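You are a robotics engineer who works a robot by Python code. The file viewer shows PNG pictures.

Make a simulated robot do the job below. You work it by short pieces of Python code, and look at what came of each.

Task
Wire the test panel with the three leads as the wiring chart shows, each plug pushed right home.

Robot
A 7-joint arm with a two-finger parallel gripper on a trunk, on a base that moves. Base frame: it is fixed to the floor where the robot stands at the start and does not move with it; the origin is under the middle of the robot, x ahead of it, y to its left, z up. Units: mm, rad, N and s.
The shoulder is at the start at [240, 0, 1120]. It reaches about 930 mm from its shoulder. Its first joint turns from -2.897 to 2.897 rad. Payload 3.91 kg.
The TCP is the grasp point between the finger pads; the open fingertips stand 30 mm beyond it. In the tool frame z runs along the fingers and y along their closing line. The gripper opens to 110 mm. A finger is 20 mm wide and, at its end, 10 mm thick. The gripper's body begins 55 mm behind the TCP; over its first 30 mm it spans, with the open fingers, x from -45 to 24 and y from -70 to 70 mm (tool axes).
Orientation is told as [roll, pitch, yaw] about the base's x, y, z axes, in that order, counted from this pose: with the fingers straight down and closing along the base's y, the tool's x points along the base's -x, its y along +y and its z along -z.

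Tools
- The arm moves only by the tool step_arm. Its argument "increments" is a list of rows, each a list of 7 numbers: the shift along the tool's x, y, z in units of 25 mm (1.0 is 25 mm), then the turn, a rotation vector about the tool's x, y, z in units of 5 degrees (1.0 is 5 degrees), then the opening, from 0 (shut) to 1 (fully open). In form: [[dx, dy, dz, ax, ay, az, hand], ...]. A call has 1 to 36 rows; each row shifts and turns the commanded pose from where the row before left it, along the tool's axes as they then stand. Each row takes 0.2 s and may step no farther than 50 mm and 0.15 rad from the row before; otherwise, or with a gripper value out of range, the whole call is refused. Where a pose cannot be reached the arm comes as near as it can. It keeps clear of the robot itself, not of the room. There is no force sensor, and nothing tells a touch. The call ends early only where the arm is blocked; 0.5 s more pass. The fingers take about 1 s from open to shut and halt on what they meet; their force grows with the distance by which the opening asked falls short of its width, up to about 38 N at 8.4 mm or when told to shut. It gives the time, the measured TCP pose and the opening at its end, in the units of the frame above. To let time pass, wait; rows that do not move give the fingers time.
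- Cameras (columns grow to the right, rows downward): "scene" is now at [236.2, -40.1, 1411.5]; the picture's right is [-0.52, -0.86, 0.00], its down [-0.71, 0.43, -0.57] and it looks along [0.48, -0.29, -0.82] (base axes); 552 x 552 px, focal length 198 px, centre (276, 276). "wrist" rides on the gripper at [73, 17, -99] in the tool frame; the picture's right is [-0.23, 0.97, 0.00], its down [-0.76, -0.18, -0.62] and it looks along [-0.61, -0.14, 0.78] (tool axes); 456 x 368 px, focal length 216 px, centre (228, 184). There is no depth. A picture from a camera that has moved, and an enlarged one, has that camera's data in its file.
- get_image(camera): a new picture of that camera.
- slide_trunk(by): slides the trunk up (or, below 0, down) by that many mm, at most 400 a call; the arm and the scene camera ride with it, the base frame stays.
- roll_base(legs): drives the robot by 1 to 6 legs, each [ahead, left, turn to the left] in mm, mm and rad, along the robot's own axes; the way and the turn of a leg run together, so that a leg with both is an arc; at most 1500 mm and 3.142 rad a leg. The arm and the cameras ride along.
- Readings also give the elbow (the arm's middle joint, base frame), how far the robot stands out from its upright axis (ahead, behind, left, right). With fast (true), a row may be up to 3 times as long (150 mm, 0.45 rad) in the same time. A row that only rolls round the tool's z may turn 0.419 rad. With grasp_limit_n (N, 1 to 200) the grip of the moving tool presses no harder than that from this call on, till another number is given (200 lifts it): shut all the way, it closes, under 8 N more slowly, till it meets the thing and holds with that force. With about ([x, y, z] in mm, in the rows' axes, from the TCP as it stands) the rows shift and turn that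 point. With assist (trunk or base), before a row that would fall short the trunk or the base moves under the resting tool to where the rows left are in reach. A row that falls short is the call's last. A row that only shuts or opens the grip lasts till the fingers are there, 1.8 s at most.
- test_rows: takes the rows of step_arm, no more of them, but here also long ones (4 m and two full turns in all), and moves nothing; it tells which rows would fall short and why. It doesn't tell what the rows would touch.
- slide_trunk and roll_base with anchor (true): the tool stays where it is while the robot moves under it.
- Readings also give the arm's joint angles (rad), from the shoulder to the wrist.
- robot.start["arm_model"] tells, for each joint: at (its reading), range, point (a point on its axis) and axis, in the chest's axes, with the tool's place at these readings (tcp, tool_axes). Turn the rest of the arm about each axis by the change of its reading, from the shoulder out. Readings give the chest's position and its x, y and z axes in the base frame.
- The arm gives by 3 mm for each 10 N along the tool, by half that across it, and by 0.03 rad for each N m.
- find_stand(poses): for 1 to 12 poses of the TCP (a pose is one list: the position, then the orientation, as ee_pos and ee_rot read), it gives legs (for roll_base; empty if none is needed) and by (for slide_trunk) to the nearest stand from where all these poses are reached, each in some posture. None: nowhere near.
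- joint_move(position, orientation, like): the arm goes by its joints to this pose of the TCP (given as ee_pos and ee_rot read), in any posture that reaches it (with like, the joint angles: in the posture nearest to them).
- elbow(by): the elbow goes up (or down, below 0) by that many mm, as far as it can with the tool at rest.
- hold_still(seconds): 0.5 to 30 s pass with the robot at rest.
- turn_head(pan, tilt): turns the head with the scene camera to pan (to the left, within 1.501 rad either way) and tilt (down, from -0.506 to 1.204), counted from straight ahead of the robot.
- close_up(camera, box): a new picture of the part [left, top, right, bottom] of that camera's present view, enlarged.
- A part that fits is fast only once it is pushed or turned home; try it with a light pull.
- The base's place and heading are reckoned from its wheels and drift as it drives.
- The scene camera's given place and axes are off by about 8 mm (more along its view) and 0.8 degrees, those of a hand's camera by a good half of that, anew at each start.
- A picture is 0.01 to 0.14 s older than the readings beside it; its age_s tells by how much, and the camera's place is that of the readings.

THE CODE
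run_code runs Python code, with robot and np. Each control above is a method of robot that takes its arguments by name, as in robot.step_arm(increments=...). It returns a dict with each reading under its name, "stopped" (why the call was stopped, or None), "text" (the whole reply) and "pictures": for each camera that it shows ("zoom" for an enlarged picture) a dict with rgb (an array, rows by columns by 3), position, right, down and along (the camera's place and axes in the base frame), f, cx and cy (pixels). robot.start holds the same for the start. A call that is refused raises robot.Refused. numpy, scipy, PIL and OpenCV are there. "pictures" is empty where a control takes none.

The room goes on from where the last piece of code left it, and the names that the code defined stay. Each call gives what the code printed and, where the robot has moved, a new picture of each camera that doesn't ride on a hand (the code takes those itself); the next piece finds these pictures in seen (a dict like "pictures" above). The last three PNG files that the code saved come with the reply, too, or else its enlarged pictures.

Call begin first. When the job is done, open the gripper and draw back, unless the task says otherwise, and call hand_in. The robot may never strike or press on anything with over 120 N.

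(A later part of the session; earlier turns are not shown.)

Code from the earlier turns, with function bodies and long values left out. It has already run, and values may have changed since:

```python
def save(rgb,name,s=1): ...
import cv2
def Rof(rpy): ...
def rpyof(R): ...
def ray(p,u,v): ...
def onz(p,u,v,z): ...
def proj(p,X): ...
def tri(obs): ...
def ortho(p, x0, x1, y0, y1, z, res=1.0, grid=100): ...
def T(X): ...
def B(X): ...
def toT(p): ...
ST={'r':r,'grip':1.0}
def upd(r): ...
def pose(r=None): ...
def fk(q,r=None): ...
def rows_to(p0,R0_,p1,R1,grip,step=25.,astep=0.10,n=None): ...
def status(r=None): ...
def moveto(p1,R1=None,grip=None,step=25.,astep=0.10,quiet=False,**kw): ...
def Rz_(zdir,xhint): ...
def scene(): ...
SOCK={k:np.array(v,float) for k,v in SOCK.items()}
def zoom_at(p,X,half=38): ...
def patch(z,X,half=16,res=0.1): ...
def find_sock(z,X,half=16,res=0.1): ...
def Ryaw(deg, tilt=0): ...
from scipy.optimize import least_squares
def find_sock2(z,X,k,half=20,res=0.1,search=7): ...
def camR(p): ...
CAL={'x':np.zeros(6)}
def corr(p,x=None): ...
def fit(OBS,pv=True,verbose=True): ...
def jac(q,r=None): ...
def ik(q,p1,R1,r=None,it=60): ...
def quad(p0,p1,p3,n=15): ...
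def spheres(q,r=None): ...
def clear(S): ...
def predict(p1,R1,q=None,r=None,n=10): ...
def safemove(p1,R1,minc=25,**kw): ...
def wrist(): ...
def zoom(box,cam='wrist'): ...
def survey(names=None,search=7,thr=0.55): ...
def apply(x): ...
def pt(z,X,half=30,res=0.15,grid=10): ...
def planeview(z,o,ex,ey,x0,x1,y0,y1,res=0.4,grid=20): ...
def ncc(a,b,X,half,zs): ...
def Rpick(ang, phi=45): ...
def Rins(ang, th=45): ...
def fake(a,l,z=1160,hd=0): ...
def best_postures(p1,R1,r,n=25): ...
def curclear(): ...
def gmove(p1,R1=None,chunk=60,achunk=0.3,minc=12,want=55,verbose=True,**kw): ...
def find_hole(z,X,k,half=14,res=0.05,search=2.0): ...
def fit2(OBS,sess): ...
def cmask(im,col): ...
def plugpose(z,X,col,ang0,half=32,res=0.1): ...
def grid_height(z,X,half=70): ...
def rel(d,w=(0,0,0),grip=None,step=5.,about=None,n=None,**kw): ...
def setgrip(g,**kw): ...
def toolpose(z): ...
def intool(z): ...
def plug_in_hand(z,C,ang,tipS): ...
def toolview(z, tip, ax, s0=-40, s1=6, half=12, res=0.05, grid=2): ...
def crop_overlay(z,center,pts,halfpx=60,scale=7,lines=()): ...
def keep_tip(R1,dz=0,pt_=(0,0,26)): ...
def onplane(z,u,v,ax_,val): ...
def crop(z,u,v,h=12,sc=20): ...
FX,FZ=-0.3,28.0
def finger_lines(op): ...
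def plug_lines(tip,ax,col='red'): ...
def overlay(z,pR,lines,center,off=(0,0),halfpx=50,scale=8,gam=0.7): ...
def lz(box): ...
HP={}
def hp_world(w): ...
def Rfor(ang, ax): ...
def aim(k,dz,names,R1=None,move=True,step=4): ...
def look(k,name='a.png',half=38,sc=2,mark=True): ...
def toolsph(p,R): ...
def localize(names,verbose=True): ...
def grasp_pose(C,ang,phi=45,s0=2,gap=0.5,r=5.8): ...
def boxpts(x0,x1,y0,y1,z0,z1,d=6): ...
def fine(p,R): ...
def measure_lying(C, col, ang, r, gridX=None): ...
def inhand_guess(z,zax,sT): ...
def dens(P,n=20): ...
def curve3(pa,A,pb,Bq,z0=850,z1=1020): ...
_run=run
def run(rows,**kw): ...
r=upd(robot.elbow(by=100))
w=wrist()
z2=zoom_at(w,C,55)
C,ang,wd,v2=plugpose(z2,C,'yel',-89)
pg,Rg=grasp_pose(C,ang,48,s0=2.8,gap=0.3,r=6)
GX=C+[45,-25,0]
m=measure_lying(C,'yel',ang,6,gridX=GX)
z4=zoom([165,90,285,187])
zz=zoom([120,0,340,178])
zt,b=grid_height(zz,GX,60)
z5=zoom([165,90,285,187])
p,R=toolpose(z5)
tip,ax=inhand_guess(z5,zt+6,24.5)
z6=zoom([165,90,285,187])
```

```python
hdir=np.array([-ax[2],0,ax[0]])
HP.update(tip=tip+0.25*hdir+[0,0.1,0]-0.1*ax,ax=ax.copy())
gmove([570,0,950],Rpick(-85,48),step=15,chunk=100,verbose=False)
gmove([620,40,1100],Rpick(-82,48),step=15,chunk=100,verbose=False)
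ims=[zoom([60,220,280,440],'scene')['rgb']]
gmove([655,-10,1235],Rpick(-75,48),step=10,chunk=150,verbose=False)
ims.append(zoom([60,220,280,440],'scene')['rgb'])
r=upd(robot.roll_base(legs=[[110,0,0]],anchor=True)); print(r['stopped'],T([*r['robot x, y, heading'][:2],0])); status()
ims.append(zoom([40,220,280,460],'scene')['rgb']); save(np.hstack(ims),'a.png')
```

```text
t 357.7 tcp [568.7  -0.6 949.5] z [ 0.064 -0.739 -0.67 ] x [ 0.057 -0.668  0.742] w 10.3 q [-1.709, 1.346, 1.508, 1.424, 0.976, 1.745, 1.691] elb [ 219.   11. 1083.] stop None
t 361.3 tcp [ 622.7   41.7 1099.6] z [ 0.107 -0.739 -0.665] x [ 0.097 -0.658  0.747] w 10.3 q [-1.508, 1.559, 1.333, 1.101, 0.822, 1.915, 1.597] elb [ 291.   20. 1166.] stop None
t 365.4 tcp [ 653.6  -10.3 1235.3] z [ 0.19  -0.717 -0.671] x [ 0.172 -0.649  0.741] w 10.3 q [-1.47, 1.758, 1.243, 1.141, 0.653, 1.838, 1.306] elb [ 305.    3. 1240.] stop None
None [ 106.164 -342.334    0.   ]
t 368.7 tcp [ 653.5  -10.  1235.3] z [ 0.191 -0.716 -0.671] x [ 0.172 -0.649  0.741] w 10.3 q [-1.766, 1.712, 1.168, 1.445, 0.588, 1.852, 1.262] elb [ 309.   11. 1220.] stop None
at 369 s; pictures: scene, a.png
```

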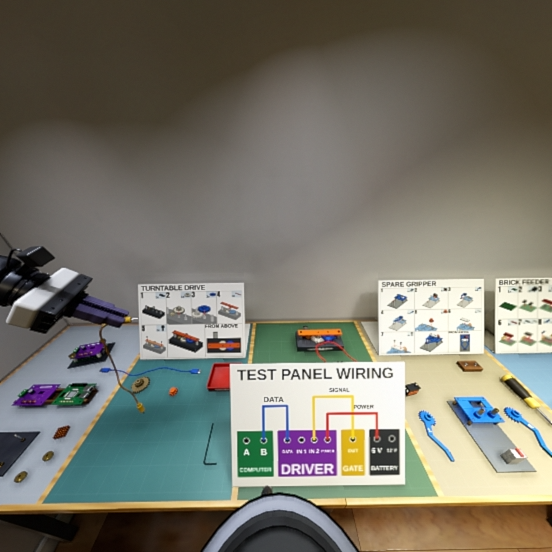

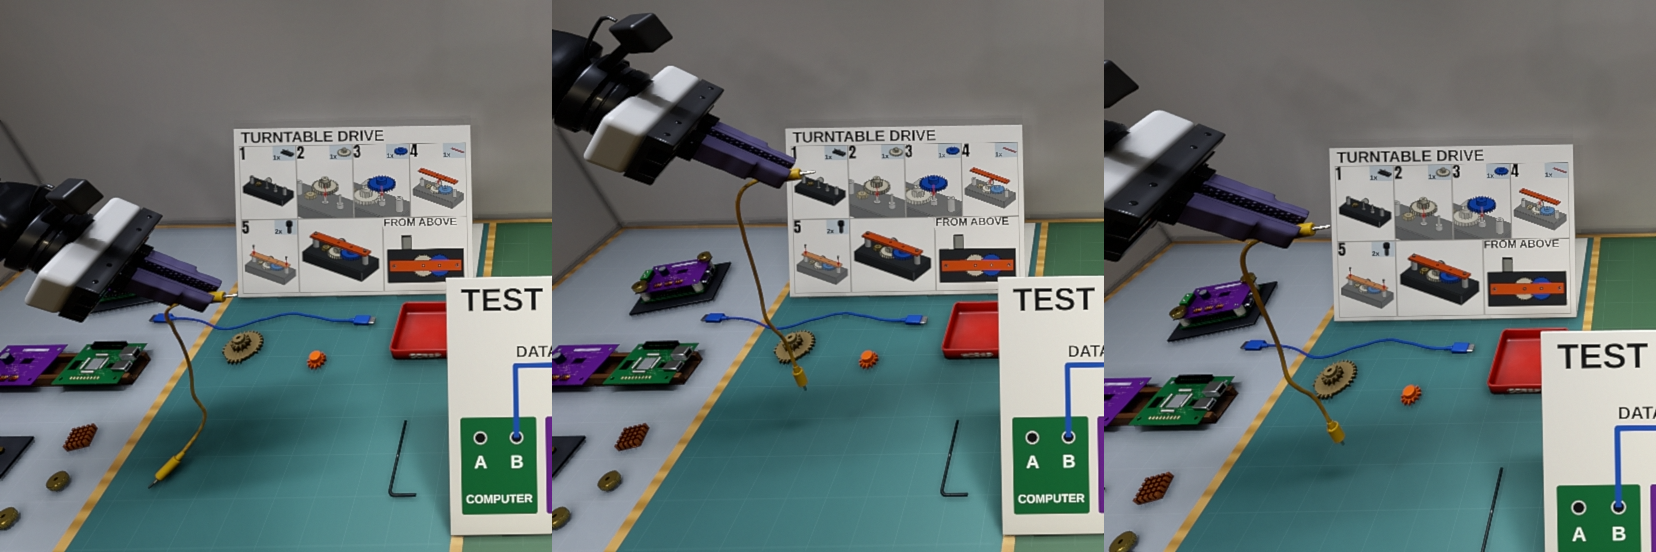

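```python
gmove([700,-70,1260],Rpick(-70,48),step=12,chunk=150,verbose=False)
gmove([790,-150,1262],Rpick(-60,48),step=12,chunk=150,verbose=False)
gmove([810,-360,1262],Rpick(-55,48),step=12,chunk=120,verbose=False)
gmove([1000,-350,1235],Rpick(-50,48),step=10,chunk=200,verbose=False); print(curclear())
upd(robot.hold_still(seconds=2)); z=zoom([190,190,370,370],'scene'); save(z['rgb'],'a.png',1.5)
w=wrist(); save(w['rgb'],'c.png',2)
```

```text
t 370.5 tcp [ 700.   -70.1 1259.5] z [ 0.257 -0.698 -0.668] x [ 0.23  -0.627  0.744] w 10.3 q [-1.716, 1.759, 1.14, 1.553, 0.567, 1.663, 1.077] elb [ 329.   11. 1240.] stop None
t 373.2 tcp [ 791.3 -151.4 1263. ] z [ 0.367 -0.647 -0.668] x [ 0.329 -0.581  0.744] w 10.3 q [-1.574, 1.854, 1.21, 1.63, 0.613, 1.342, 0.859] elb [ 376.    4. 1271.] stop None
t 378.8 tcp [ 809.  -358.5 1262.9] z [ 0.424 -0.608 -0.672] x [ 0.383 -0.552  0.741] w 10.3 q [-1.358, 1.93, 1.136, 1.965, 0.869, 0.986, 0.255] elb [ 447.  -21. 1301.] stop None
t 383.3 tcp [ 999.4 -351.2 1234.1] z [ 0.478 -0.571 -0.667] x [ 0.429 -0.511  0.745] w 10.3 q [-0.906, 1.887, 1.391, 1.358, 0.979, 1.021, 0.414] elb [ 584.  -96. 1277.] stop None
{'chart': 173, 'signL': 189, 'signR': 375, 'model': 339, 'wall': 49}
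at 387 s; pictures: scene, a.png, c.png
```

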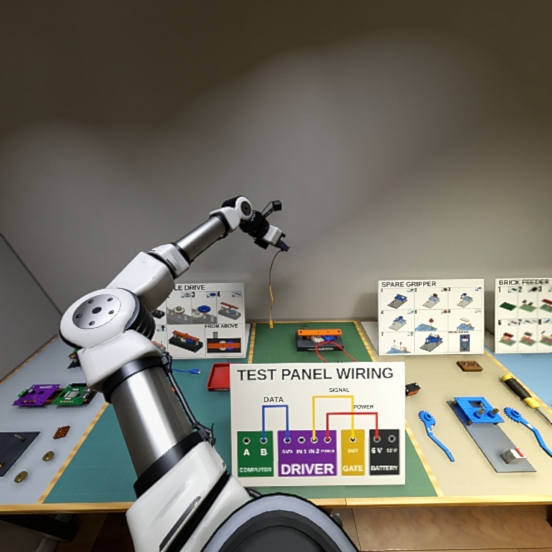

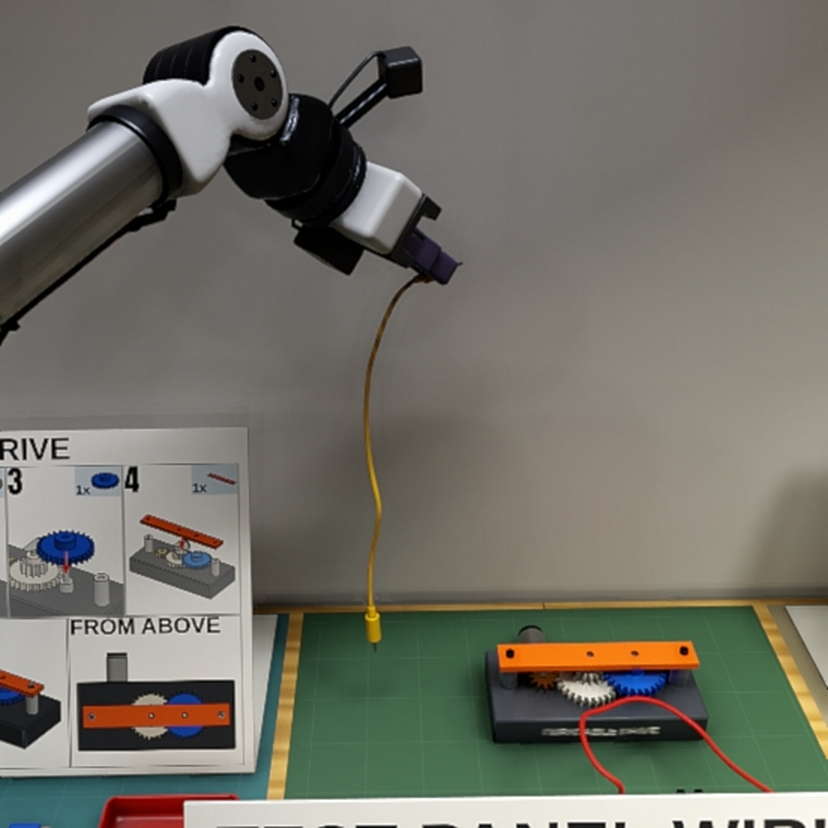

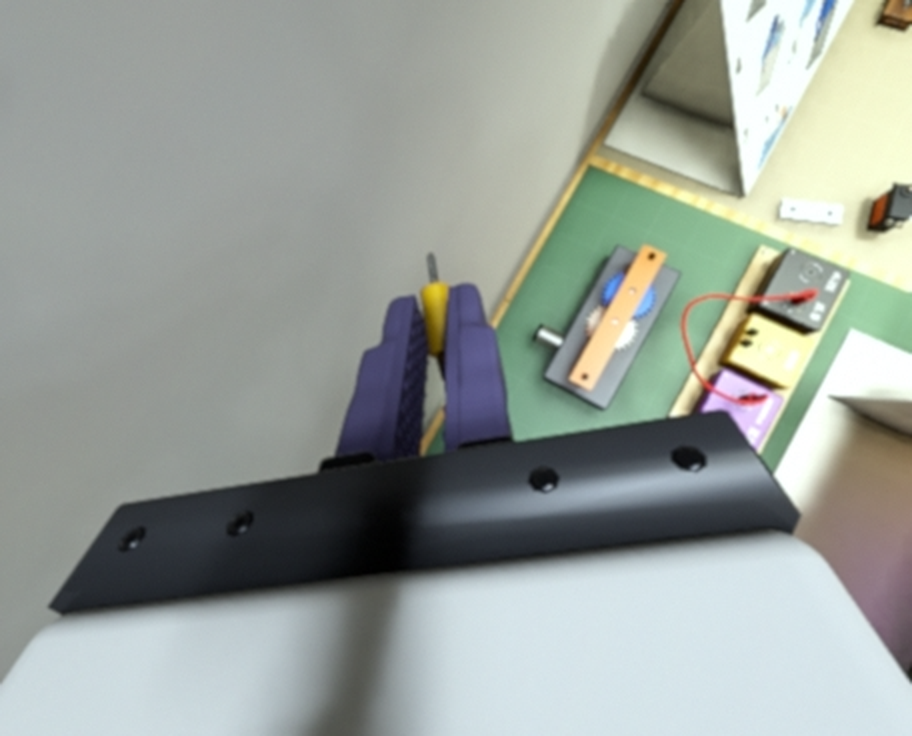

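```python
gmove([1005,-340,1178],Rpick(-50,48),step=8,chunk=200,verbose=False)
ims=[zoom([220,270,340,390],'scene')['rgb']]
gmove([950,-385,1135],Rpick(-45,42),step=8,chunk=200,verbose=False)
ims.append(zoom([220,270,340,390],'scene')['rgb'])
gmove([890,-420,1075],Rpick(-35,20),step=8,chunk=60,verbose=False)
ims.append(zoom([220,270,340,390],'scene')['rgb'])
save(np.hstack(ims),'a.png')
```

```text
t 389.6 tcp [1005.5 -339.7 1179. ] z [ 0.479 -0.57  -0.667] x [ 0.43  -0.51   0.745] w 10.3 q [-0.929, 1.808, 1.44, 1.405, 1.025, 0.955, 0.445] elb [ 584.  -83. 1248.] stop None
t 392.7 tcp [ 950.9 -384.2 1134.8] z [ 0.472 -0.479 -0.74 ] x [ 0.52  -0.527  0.672] w 10.3 q [-0.99, 1.911, 1.546, 1.705, 1.159, 0.815, 0.105] elb [ 559.  -78. 1281.] stop None
t 396.1 tcp [ 890.3 -420.6 1075.5] z [ 0.279 -0.195 -0.94 ] x [ 0.769 -0.541  0.34 ] w 10.3 q [-0.85, 1.89, 1.541, 1.806, 1.375, 1.197, -0.367] elb [ 599. -106. 1273.] stop None
at 396 s; pictures: scene, a.png
```

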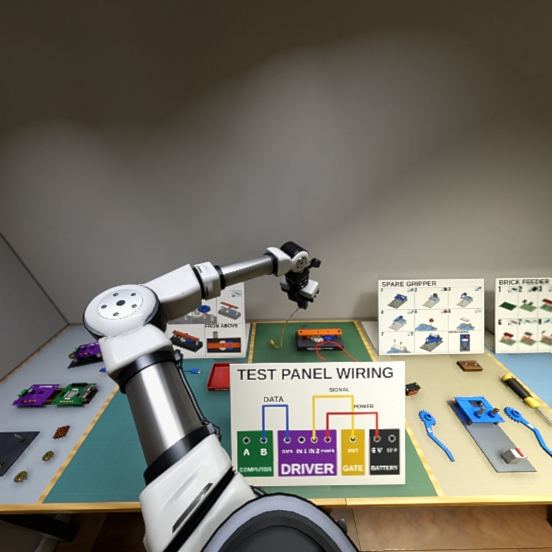

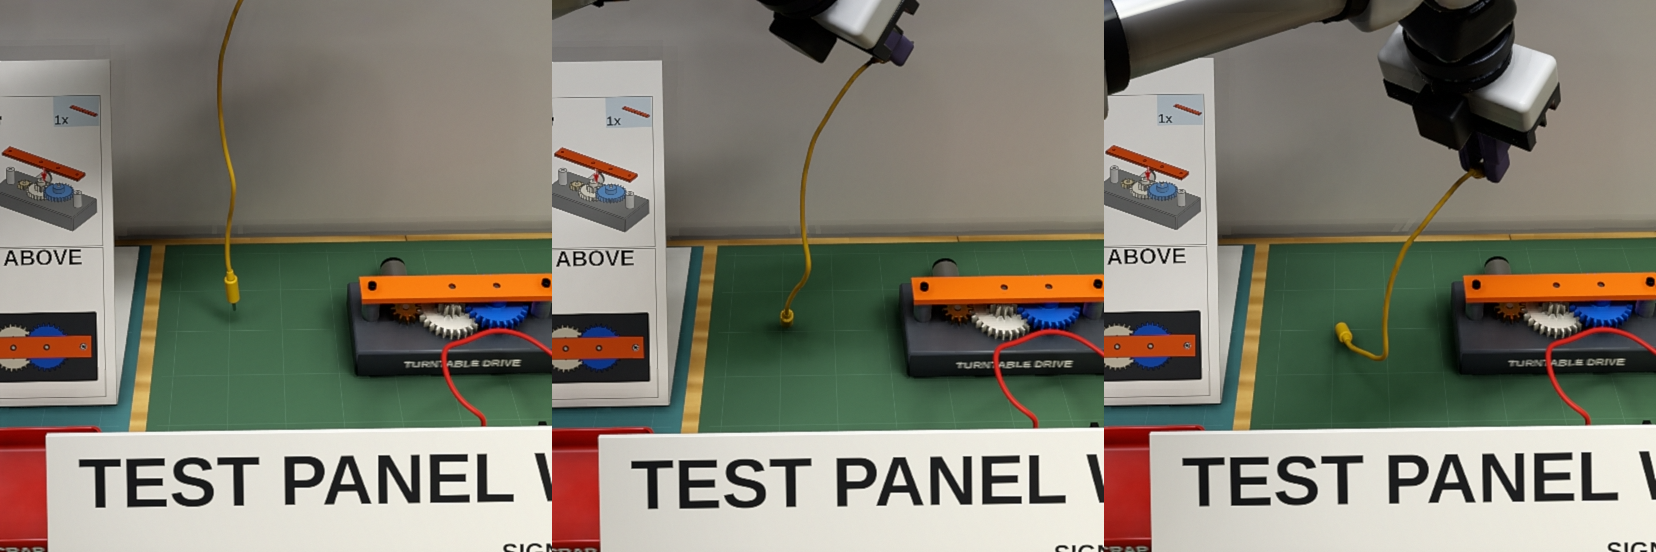

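```python
gmove([840,-440,1010],Rins(-10,15),step=8,chunk=50,verbose=False,want=60)
ims=[zoom([220,270,340,390],'scene')['rgb']]
RI=Rfor(33,HP['ax']); print(fine(SOCK['IN2']+[0,0,-15]-RI@HP['tip'],RI))
gmove(SOCK['IN2']+[0,8,55]-RI@HP['tip'],RI,step=8,chunk=35,achunk=0.25,verbose=False,want=60)
ims.append(zoom([220,270,340,390],'scene')['rgb']); save(np.hstack(ims),'a.png'); print(curclear())
w=wrist(); save(w['rgb'][::-1,::-1].copy(),'b.png',2)
z7=zoom([165,90,285,187]); save(np.vstack([toolview(z,tip,ax,s0=-44) for z in(z6,z7)]),'c.png')
```

```text
t 400.4 tcp [ 839.4 -438.9 1009.9] z [-0.257  0.037 -0.966] x [ 0.951 -0.167 -0.26 ] w 10.3 q [-0.574, 1.876, 1.759, 1.566, 1.073, 1.58, -0.747] elb [ 656. -181. 1261.] stop None
{'panel': (51, 'rail'), 'mbase': (55, 'cam'), 'bar': (16, 'cam')}
t 405.9 tcp [ 805.4 -444.3  948.3] z [-0.564 -0.362 -0.743] x [ 0.624  0.402 -0.67 ] w 10.3 q [-0.635, 1.747, 1.927, 1.477, 0.634, 1.471, -1.185] elb [ 653. -153. 1212.] stop None
{'chart': 74, 'signL': 124, 'signR': 259, 'model': 89, 'wall': 102}
at 407 s; pictures: scene, a.png, b.png, c.png
```

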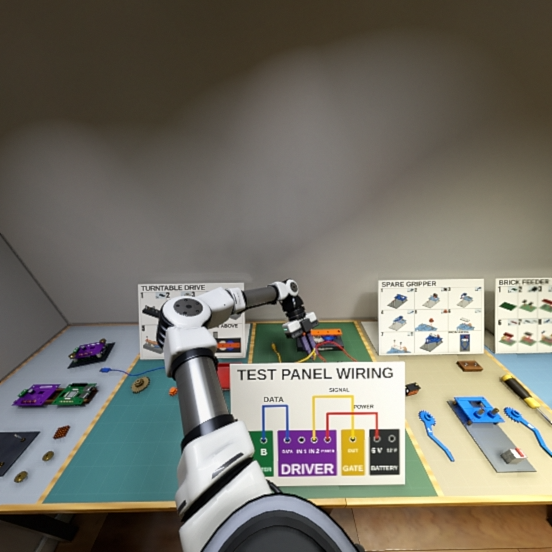

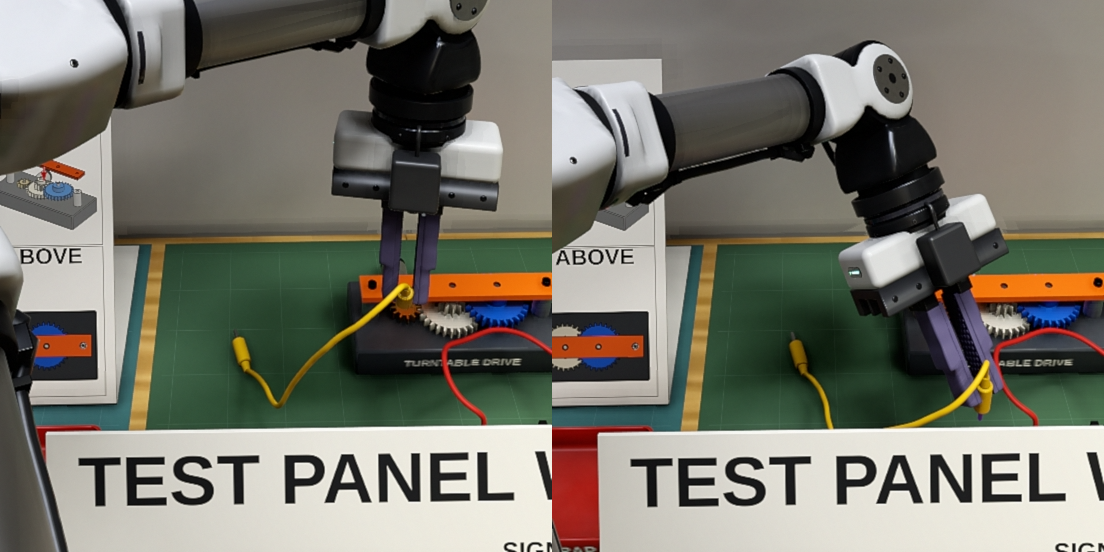

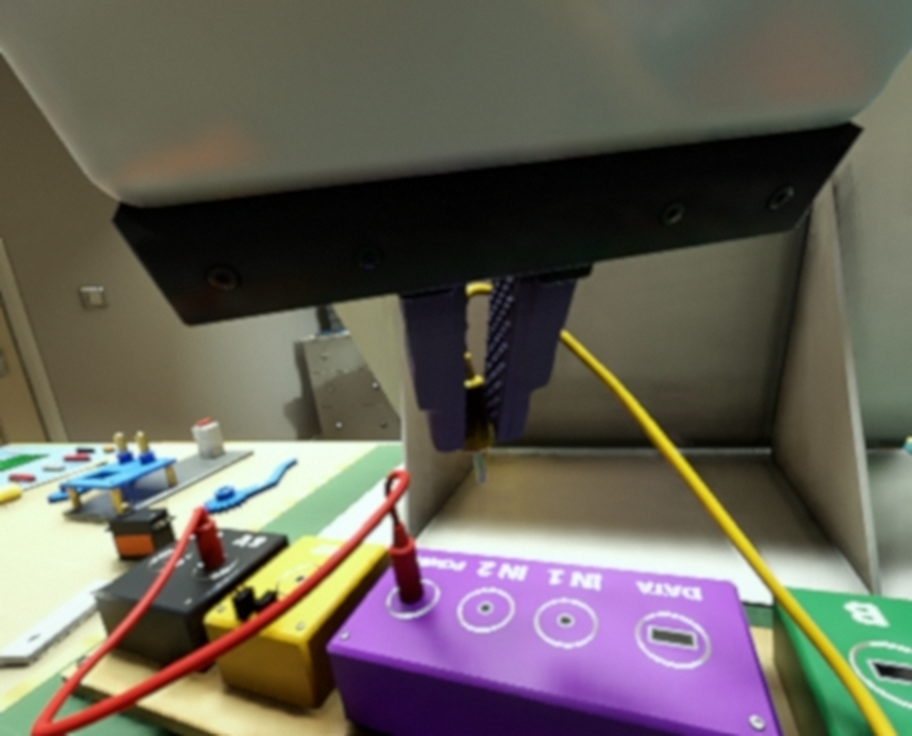

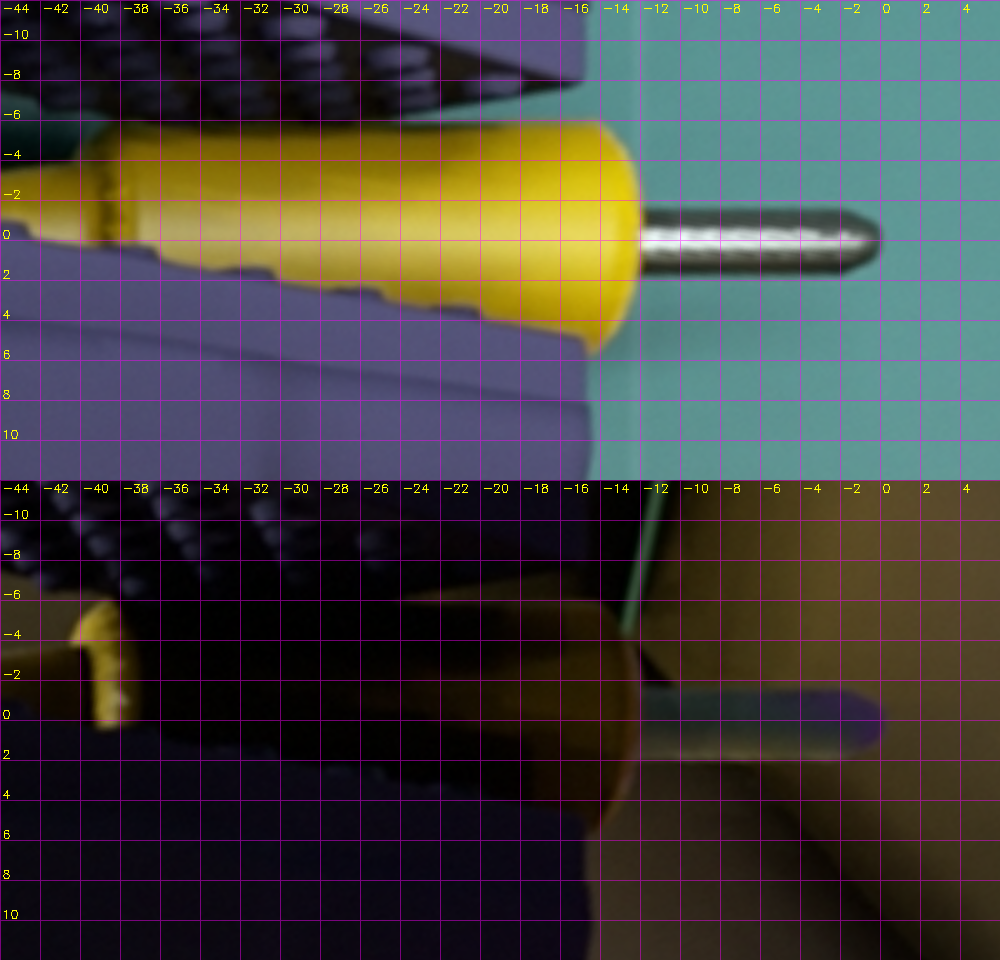

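```python
def relock(names,apply_=True):
    w=wrist(); D=[]
    for k in names:
        u,v=proj(w,SOCK[k])
        if not(10<u<446 and 10<v<215): continue
        z=zoom_at(w,SOCK[k]); P,sc,im=find_hole(z,SOCK[k],k,half=22,res=0.08,search=12); print(k,(P-SOCK[k]).round(1),round(float(sc),2))
        if sc>0.6: D.append(P-SOCK[k])
    d=np.median(D,0)
    if apply_:
        for k in SOCK: SOCK[k]=SOCK[k]+d
    return d
print(relock(['B','DATA','IN1','IN2','12V']))
NM=['B','DATA','IN1','IN2']
HP['tip']=HP['tip']+[0,0.1,0]
gmove(SOCK['IN2']+[0,4,14]-RI@HP['tip'],RI,step=8,chunk=25,want=55,verbose=False); print(curclear())
aim('IN2',5,NM,RI); aim('IN2',2,NM); aim('IN2',2,NM,move=False); i1=look('IN2',None,30,1.5); print(curclear())
save(i1,'a.png'); w=wrist(); save(w['rgb'][::-1,::-1].copy(),'b.png',2)
```

```text
DATA [-1.1  0.   0. ] 0.68
IN1 [-1.  -0.1  0. ] 0.9
IN2 [-1.  -0.1  0. ] 0.9
12V [-0.2 -0.1  0. ] 0.38
[-1.04 -0.08  0.  ]
t 410.0 tcp [ 805.2 -446.9  905.9] z [-0.56  -0.367 -0.743] x [ 0.621  0.407 -0.67 ] w 10.3 q [-0.557, 1.796, 2.122, 1.457, 0.515, 1.347, -1.061] elb [ 662. -175. 1222.] stop None
{'chart': 76, 'signL': 117, 'signR': 249, 'model': 49, 'wall': 104}
loc [('DATA', 0.66), ('IN1', 0.88), ('IN2', 0.89)] [ 1.47 -0.5  -0.09 -0.64 -0.33  2.8 ] res [-0.01 -0.03  0.03  0.03 -0.01  0.  ]
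tip-socket [ 0.22  3.43 13.01] axis [ 0.001  0.001 -1.   ] turn [-0.001  0.001 -0.006]
loc [('DATA', 0.65), ('IN1', 0.86), ('IN2', 0.85)] [ 1.06 -0.82 -0.04  0.15 -0.53  0.85] res [-0.03 -0.02  0.1   0.03 -0.04 -0.01]
tip-socket [ 0.18 -0.26  5.24] axis [-0.001  0.002 -1.   ] turn [0. 0. 0.]
loc [('DATA', 0.64), ('IN1', 0.83), ('IN2', 0.68)] [ 1.76 -1.72 -1.16  0.11 -0.95  2.41] res [-0.04 -0.02  0.22  0.   -0.05  0.01]
tip-socket [ 1.03 -1.12  1.51] axis [-0.001 -0.    -1.   ] turn [0. 0. 0.]
{'chart': 67, 'signL': 118, 'signR': 243, 'model': 36, 'wall': 103}
at 417 s; pictures: scene, a.png, b.png
```

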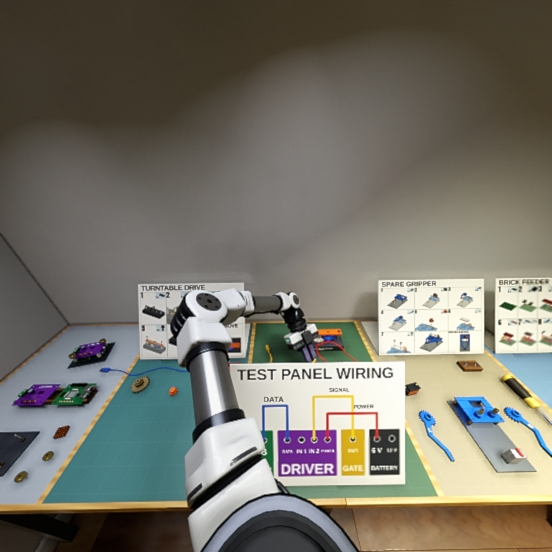

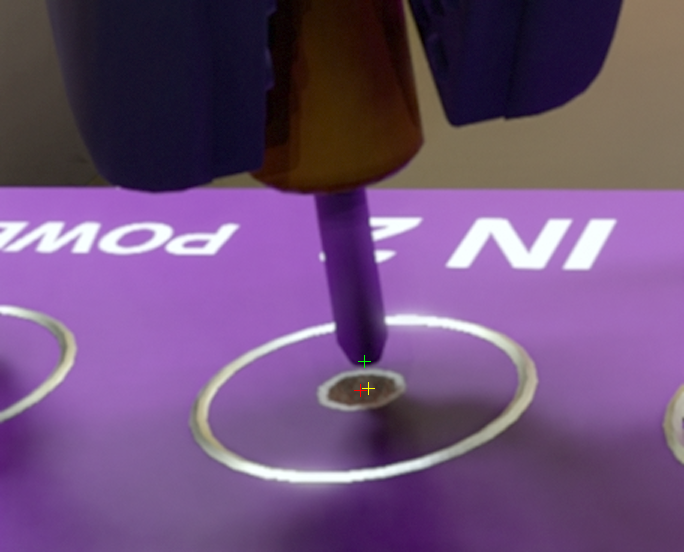

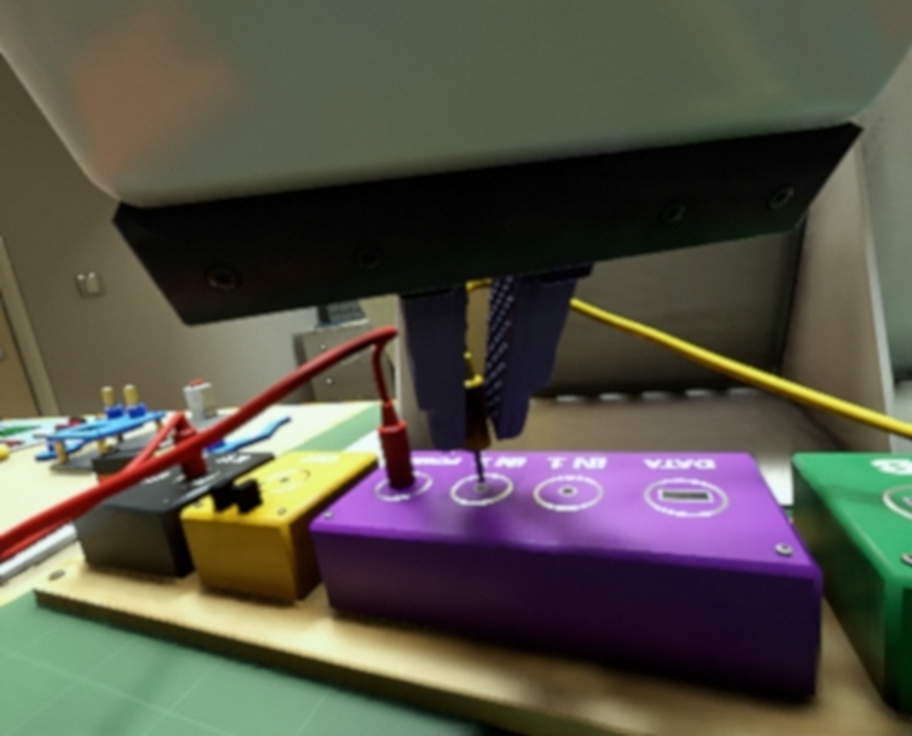

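```python
def same(z,w):
    q=dict(z)
    for k in('position','right','down','along','raw'): q[k]=w[k]
    return q
def localize(names,verbose=True):
    w=wrist(); obs=[]
    for k in names:
        u,v=proj(w,SOCK[k])
        if not(10<u<446 and 10<v<215): continue
        z=same(zoom_at(w,SOCK[k]),w); P,sc,im=find_hole(z,SOCK[k],k,half=19,res=0.07,search=9)
        if sc>0.55: obs.append((k,z,proj(z,P),sc))
    def res(x):
        out=[]
        for k,z,uv,sc in obs:
            c=corr(z,CAL['x']+x); out+=list((proj(c,SOCK[k])-uv)*np.linalg.norm(SOCK[k]-c['position'])/c['f']/0.05)
        return np.array(out+list(x/[1.2,1.2,1.2,2,2,2]))
    s=least_squares(res,np.zeros(6),loss='soft_l1',f_scale=2)
    if verbose: print('loc',[(o[0],round(float(o[3]),2)) for o in obs],s.x.round(2),'res',(s.fun[:-6]*0.05).round(2))
    ST['w']=corr(w,CAL['x']+s.x)
    return ST['w']
def look(k,name='a.png',half=38,sc=2,mark=True):
    w=ST['w']; z=same(zoom_at(w,SOCK[k]+[0,0,8],half),w)
    im=cv2.resize(z['rgb'],None,fx=sc,fy=sc,interpolation=cv2.INTER_CUBIC); im=(255*(im/255.)**0.75).astype(np.uint8)
    if mark:
        t,a=hp_world(z)
        for X,c in((t,(0,255,0)),([t[0],t[1],SOCK[k][2]],(255,255,0)),(SOCK[k],(255,0,0))):
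            u,v=proj(z,X)*sc; cv2.drawMarker(im,(int(u),int(v)),c,0,12,1)
    im=im[::-1,::-1].copy()
    if name: save(im,name)
    return im
aim('IN2',2,NM,move=False); aim('IN2',2,NM,move=False); look('IN2','a.png',30,1.5); status()
```

```text
loc [('DATA', 0.64), ('IN1', 0.84), ('IN2', 0.68)] [ 1.86 -1.62 -1.57  0.42 -0.74  0.81] res [-0.04 -0.01  0.18  0.01 -0.05  0.  ]
tip-socket [0.07 0.61 2.09] axis [-0.001  0.002 -1.   ] turn [0. 0. 0.]
loc [('DATA', 0.64), ('IN1', 0.84), ('IN2', 0.68)] [ 1.86 -1.62 -1.57  0.42 -0.74  0.81] res [-0.04 -0.01  0.18  0.01 -0.05  0.  ]
tip-socket [0.07 0.61 2.08] axis [-0.001  0.002 -1.   ] turn [0. 0. 0.]
t 414.2 tcp [ 805.5 -451.   894.7] z [-0.566 -0.362 -0.741] x [ 0.623  0.402 -0.671] w 10.3 q [-0.541, 1.775, 2.131, 1.442, 0.525, 1.342, -1.054] elb [ 667. -180. 1217.] stop None
at 422 s; pictures: a.png
```

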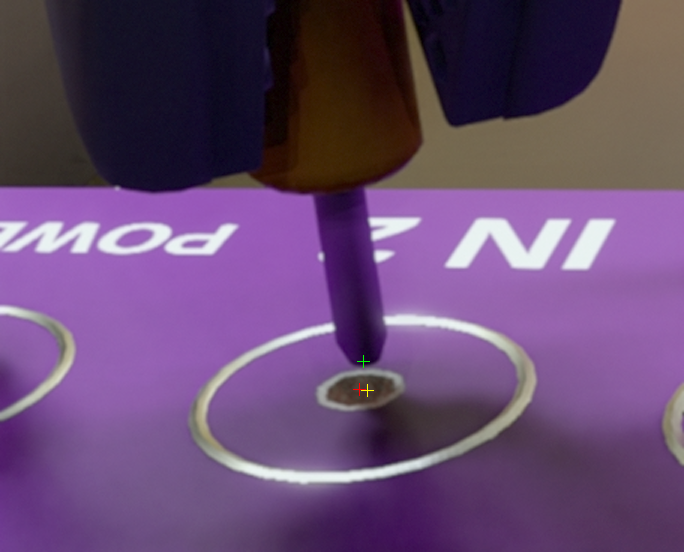

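```python
rel([-0.05,-0.5,-1.2],step=2); aim('IN2',2,NM,move=False); ims=[look('IN2',None,30,1.1)]
rel([0,0,-2.5],step=1.5); aim('IN2',2,NM,move=False); ims.append(look('IN2',None,30,1.1))
save(np.hstack(ims),'a.png')
```

```text
loc [('DATA', 0.71), ('IN1', 0.9), ('IN2', 0.62)] [ 2.    0.24  0.45 -0.47  0.17  0.79] res [-0.01 -0.01  0.03  0.   -0.02  0.01]
tip-socket [-0.34 -0.64  0.77] axis [-0.001  0.001 -1.   ] turn [0. 0. 0.]
loc [('DATA', 0.7), ('IN1', 0.9)] [ 1.01 -0.   -0.53 -0.35  0.07  1.03] res [-0.   -0.01  0.01  0.02]
tip-socket [-0.6  -0.69 -1.85] axis [ 0.     0.002 -1.   ] turn [0. 0. 0.]
at 425 s; pictures: scene, a.png
```

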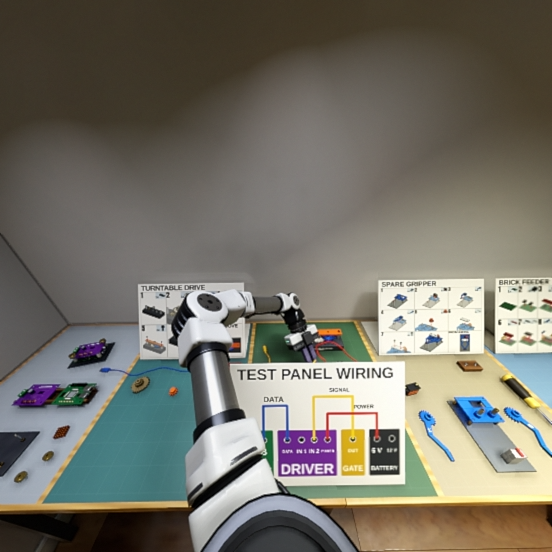

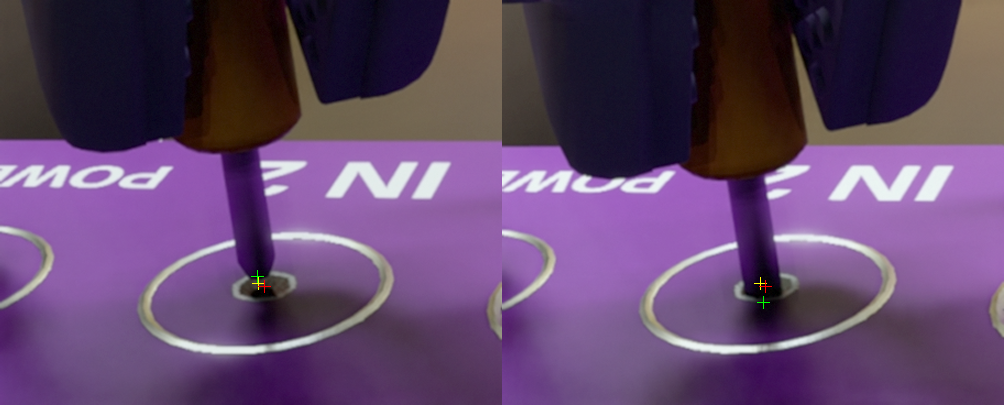

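```python
rel([0.35,0.35,-3],step=1.5); aim('IN2',2,NM,move=False); ims=[look('IN2',None,30,1.1)]
rel([0,0,-5],step=2); aim('IN2',2,NM,move=False); ims.append(look('IN2',None,30,1.1))
save(np.hstack(ims),'a.png'); print(curclear())
```

```text
loc [('DATA', 0.66), ('IN1', 0.87)] [ 1.62 -0.48 -1.23 -0.28  0.08  1.58] res [-0.01 -0.02  0.01  0.02]
tip-socket [ 0.64 -0.09 -3.39] axis [-0.002  0.001 -1.   ] turn [0. 0. 0.]
loc [('DATA', 0.66), ('IN1', 0.86)] [ 1.3  -0.67 -0.62  0.13  0.29  0.62] res [-0.   -0.01  0.01  0.01]
tip-socket [ 0.64 -0.05 -7.43] axis [-0.002  0.001 -1.   ] turn [0. 0. 0.]
{'chart': 60, 'signL': 116, 'signR': 242, 'model': 28, 'wall': 103}
at 430 s; pictures: scene, a.png
```

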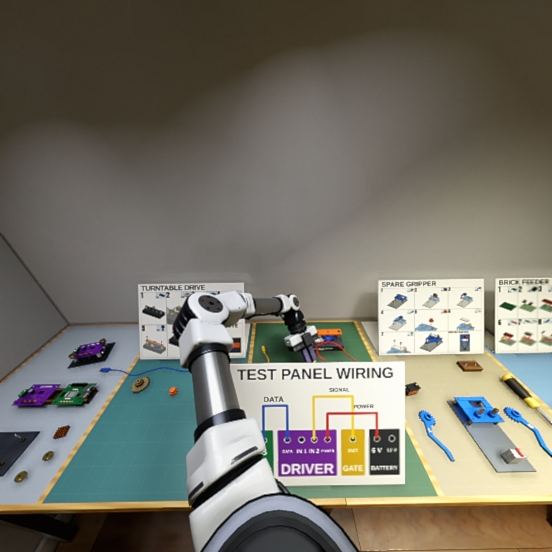

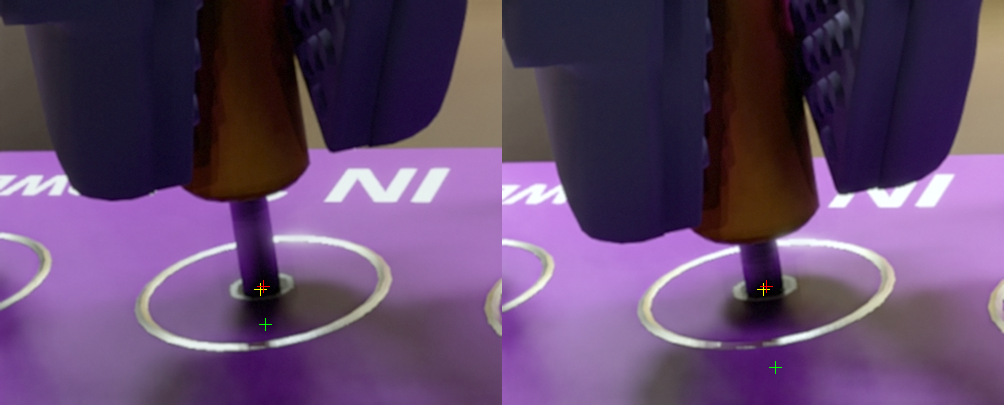

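```python
ims=[]
for d in(-7,-3,-2.5):
    rel([0,0,d],step=2.5); aim('IN2',2,NM,move=False); ims.append(look('IN2',None,30,1.1))
save(np.hstack(ims),'a.png'); print(curclear())
```

```text
loc [('DATA', 0.69), ('IN1', 0.89)] [ 1.04 -0.   -0.27 -0.15  0.28  0.47] res [-0.   -0.01  0.    0.01]
tip-socket [  0.08  -0.24 -13.09] axis [-0.005 -0.003 -1.   ] turn [0. 0. 0.]
loc [('DATA', 0.72), ('IN1', 0.91)] [ 0.85  0.29  0.6   0.01  0.46 -0.35] res [ 0.    0.01 -0.   -0.01]
tip-socket [ -0.2   -0.33 -14.2 ] axis [-0.004 -0.003 -1.   ] turn [0. 0. 0.]
loc [('DATA', 0.71), ('IN1', 0.9)] [ 1.63  0.15  0.47  0.23  0.74 -0.64] res [ 0.    0.01  0.   -0.01]
tip-socket [ -0.29  -0.34 -14.22] axis [-0.008 -0.006 -1.   ] turn [0. 0. 0.]
{'chart': 55, 'signL': 112, 'signR': 242, 'model': 23, 'wall': 102}
at 437 s; pictures: scene, a.png
```

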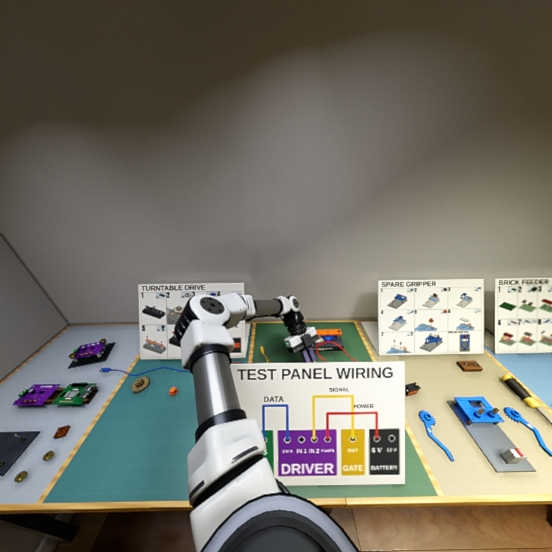

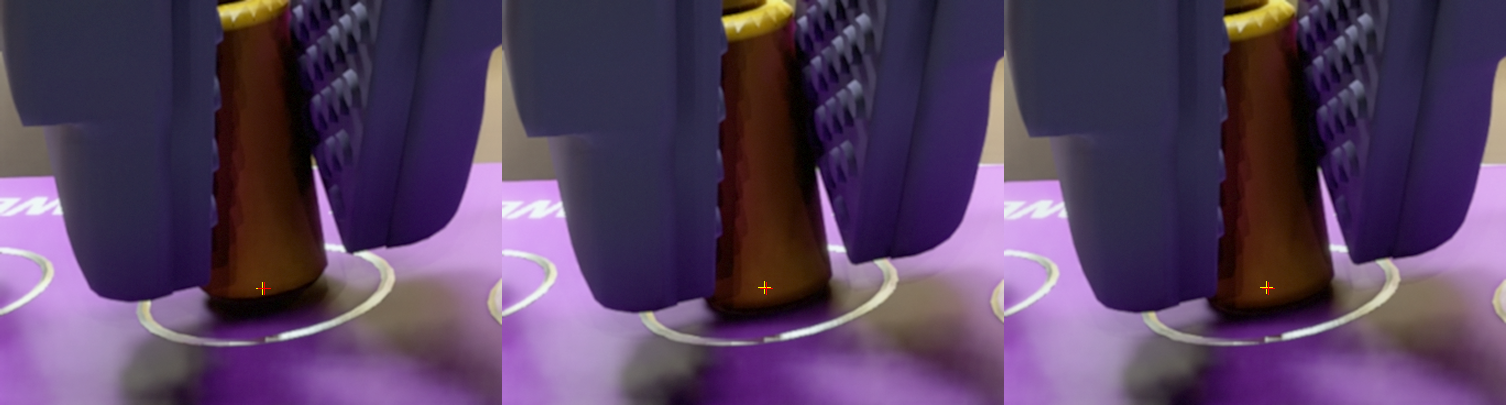

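```python
rel([0,0,8],step=3); rel([0,0,1.7],step=3); aim('IN2',2,NM,move=False); ims=[look('IN2',None,30,1.2)]
rel([0,0,-2.2]); setgrip(0.2); upd(robot.hold_still(seconds=0.5)); aim('IN2',2,NM,move=False); ims.append(look('IN2',None,30,1.2,mark=False))
save(np.hstack(ims),'a.png')
p,R=pose(); rel(-R[:,2]*30+[0,0,10],step=8); status()
gmove([840,-420,985],Rins(25,25),verbose=False,step=12,chunk=50,want=60)
gmove([890,-370,1010],Rins(10,-10),verbose=False,step=15,chunk=60,want=60)
w=wrist(); WA=w; save(w['rgb'],'b.png',2); print(w['position'])
save(ortho(w,680,1080,-660,-200,807,0.5,50),'c.png')
```

```text
loc [('DATA', 0.67), ('IN1', 0.87)] [ 1.43 -0.6  -0.74 -0.49  0.09  2.15] res [-0.01 -0.03  0.01  0.03]
tip-socket [  0.73  -0.03 -13.91] axis [ 0.002  0.003 -1.   ] turn [0. 0. 0.]
loc [('DATA', 0.69), ('IN1', 0.88)] [ 1.61 -0.35  0.11 -0.04  0.49  0.53] res [-0.   -0.01  0.    0.01]
tip-socket [ -0.09   0.77 -14.03] axis [ 0.002  0.002 -1.   ] turn [0. 0. 0.]
t 441.7 tcp [ 822.1 -440.1  911.1] z [-0.562 -0.363 -0.743] x [ 0.623  0.405 -0.669] w 22.2 q [-0.538, 1.78, 2.115, 1.375, 0.52, 1.408, -1.035] elb [ 667. -182. 1216.] stop None
t 444.1 tcp [ 840.6 -418.7  984.8] z [-0.387 -0.183 -0.904] x [ 0.821  0.378 -0.428] w 22.2 q [-0.599, 1.95, 1.976, 1.494, 0.724, 1.419, -1.07] elb [ 643. -174. 1279.] stop None
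t 447.3 tcp [ 889.7 -370.1 1009.6] z [ 0.169  0.021 -0.985] x [0.97  0.173 0.17 ] w 22.2 q [-0.801, 1.909, 1.73, 1.758, 1.414, 1.276, -1.11] elb [ 606. -120. 1275.] stop None
[ 952.924 -383.083 1128.65 ]
at 447 s; pictures: scene, a.png, b.png, c.png
```

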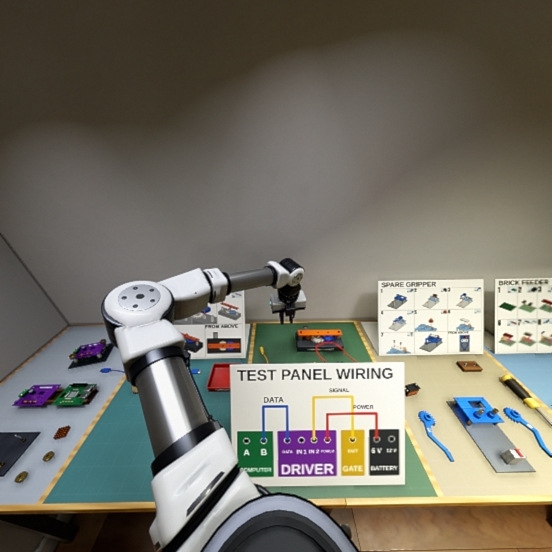

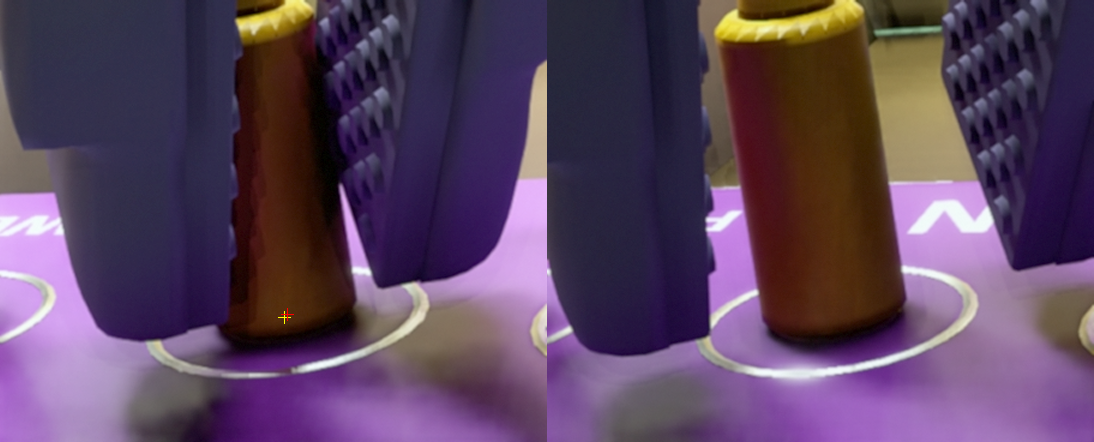

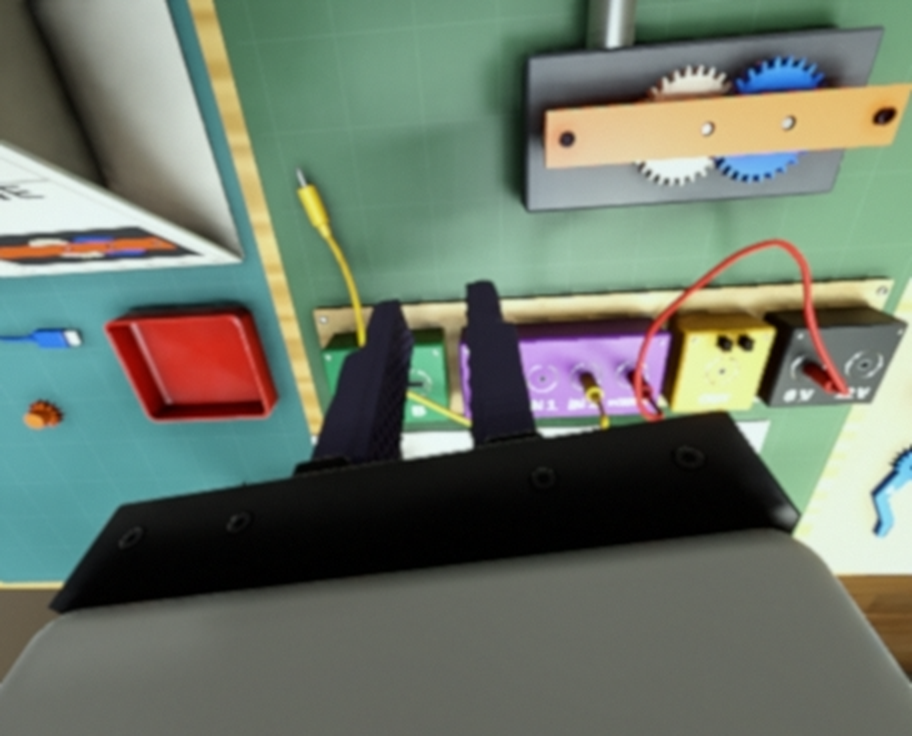

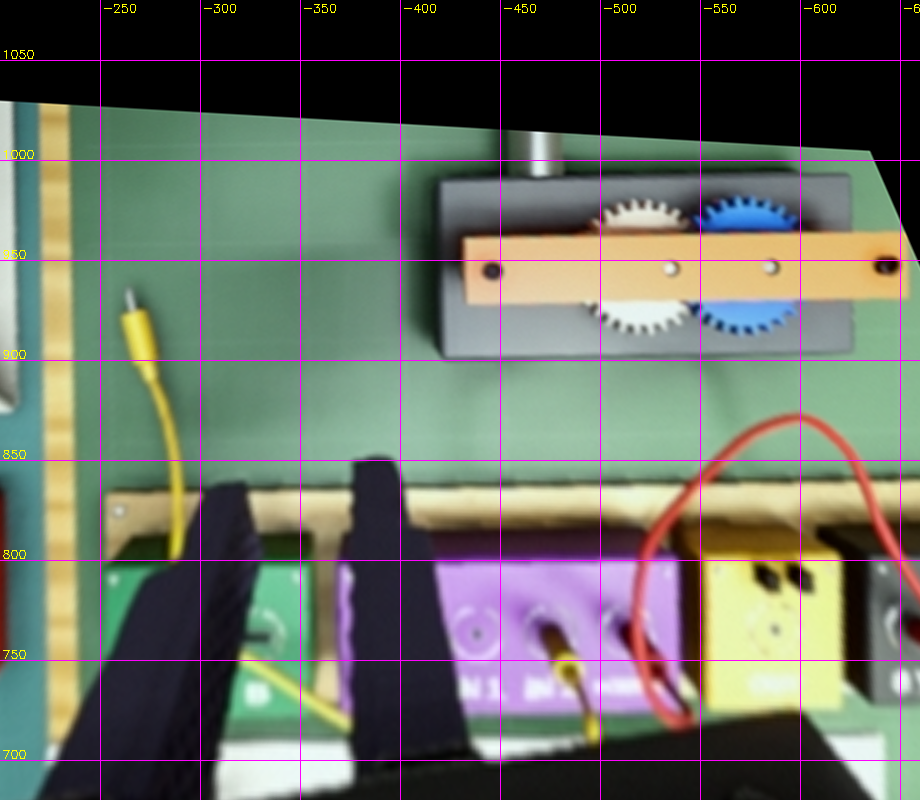

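```python
Xg=np.array([912,-269,809.])
for phi in(22,26,30,34):
    pg,Rg=grasp_pose(Xg,12,phi,s0=2,gap=0.8,r=6); print(phi,fine(pg,Rg),fine(pg+[-20,0,60],Rg))
pg,Rg=grasp_pose(Xg,12,28,s0=2,gap=0.8,r=6)
gmove(pg+[-5,-8,70],Rg,step=15,chunk=45,grip=0.25,want=60)
w=wrist(); z1=zoom_at(w,Xg,50); C,ang,wd,v1=plugpose(z1,Xg,'yel',12); print(C,ang,wd); save(v1,'a.png'); save(w['rgb'],'b.png',2)
save(zoom([230,300,320,390],'scene')['rgb'],'c.png',1.5)
```

```text
22 {'panel': (26, 'motor'), 'tray': (48, 'rail'), 'signL': 17} {}
26 {'panel': (20, 'motor'), 'tray': (45, 'rail'), 'signL': 21} {}
30 {'panel': (14, 'motor'), 'table': (57, 'motor'), 'tray': (42, 'rail'), 'signL': 26} {}
34 {'panel': (8, 'motor'), 'table': (51, 'motor'), 'tray': (38, 'rail'), 'signL': 30} {}
[ 892. -347.  984.] [-0.86  1.9   1.78  1.83  1.54  1.18 -1.16] [ 597. -105. 1272.] chest z 1162.4 {'chart': 125, 'signL': 120, 'signR': 326, 'model': 111, 'wall': 116}
[ 893. -324.  957.] [-0.9   1.87  1.84  1.87  1.67  1.1  -1.22] [ 588.  -91. 1262.] chest z 1162.4 {'chart': 103, 'signL': 95, 'signR': 342, 'model': 108, 'wall': 124}
[ 894. -302.  930.] [-0.94  1.85  1.89  1.92  1.83  1.03 -1.29] [ 577.  -79. 1251.] chest z 1162.4 {'chart': 76, 'signL': 67, 'signR': 361, 'model': 118, 'wall': 133}
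  elbow raised None [ 581.  -94. 1277.]
[ 897. -282.  904.] [-0.96  1.85  1.99  1.94  1.99  0.93 -1.4 ] [ 573.  -74. 1249.] chest z 1159.5 {'chart': 54, 'signL': 45, 'signR': 375, 'model': 118, 'wall': 141}
t 452.2 tcp [ 896.6 -281.6  904.2] z [ 0.461  0.098 -0.882] x [0.862 0.184 0.472] w 27.5 q [-0.955, 1.854, 1.986, 1.941, 1.986, 0.93, -1.401] elb [ 573.  -74. 1249.] stop None
[ 909.982 -270.52   809.   ] 14.743562836423838 11.880425859098663
at 452 s; pictures: scene, a.png, b.png, c.png
```

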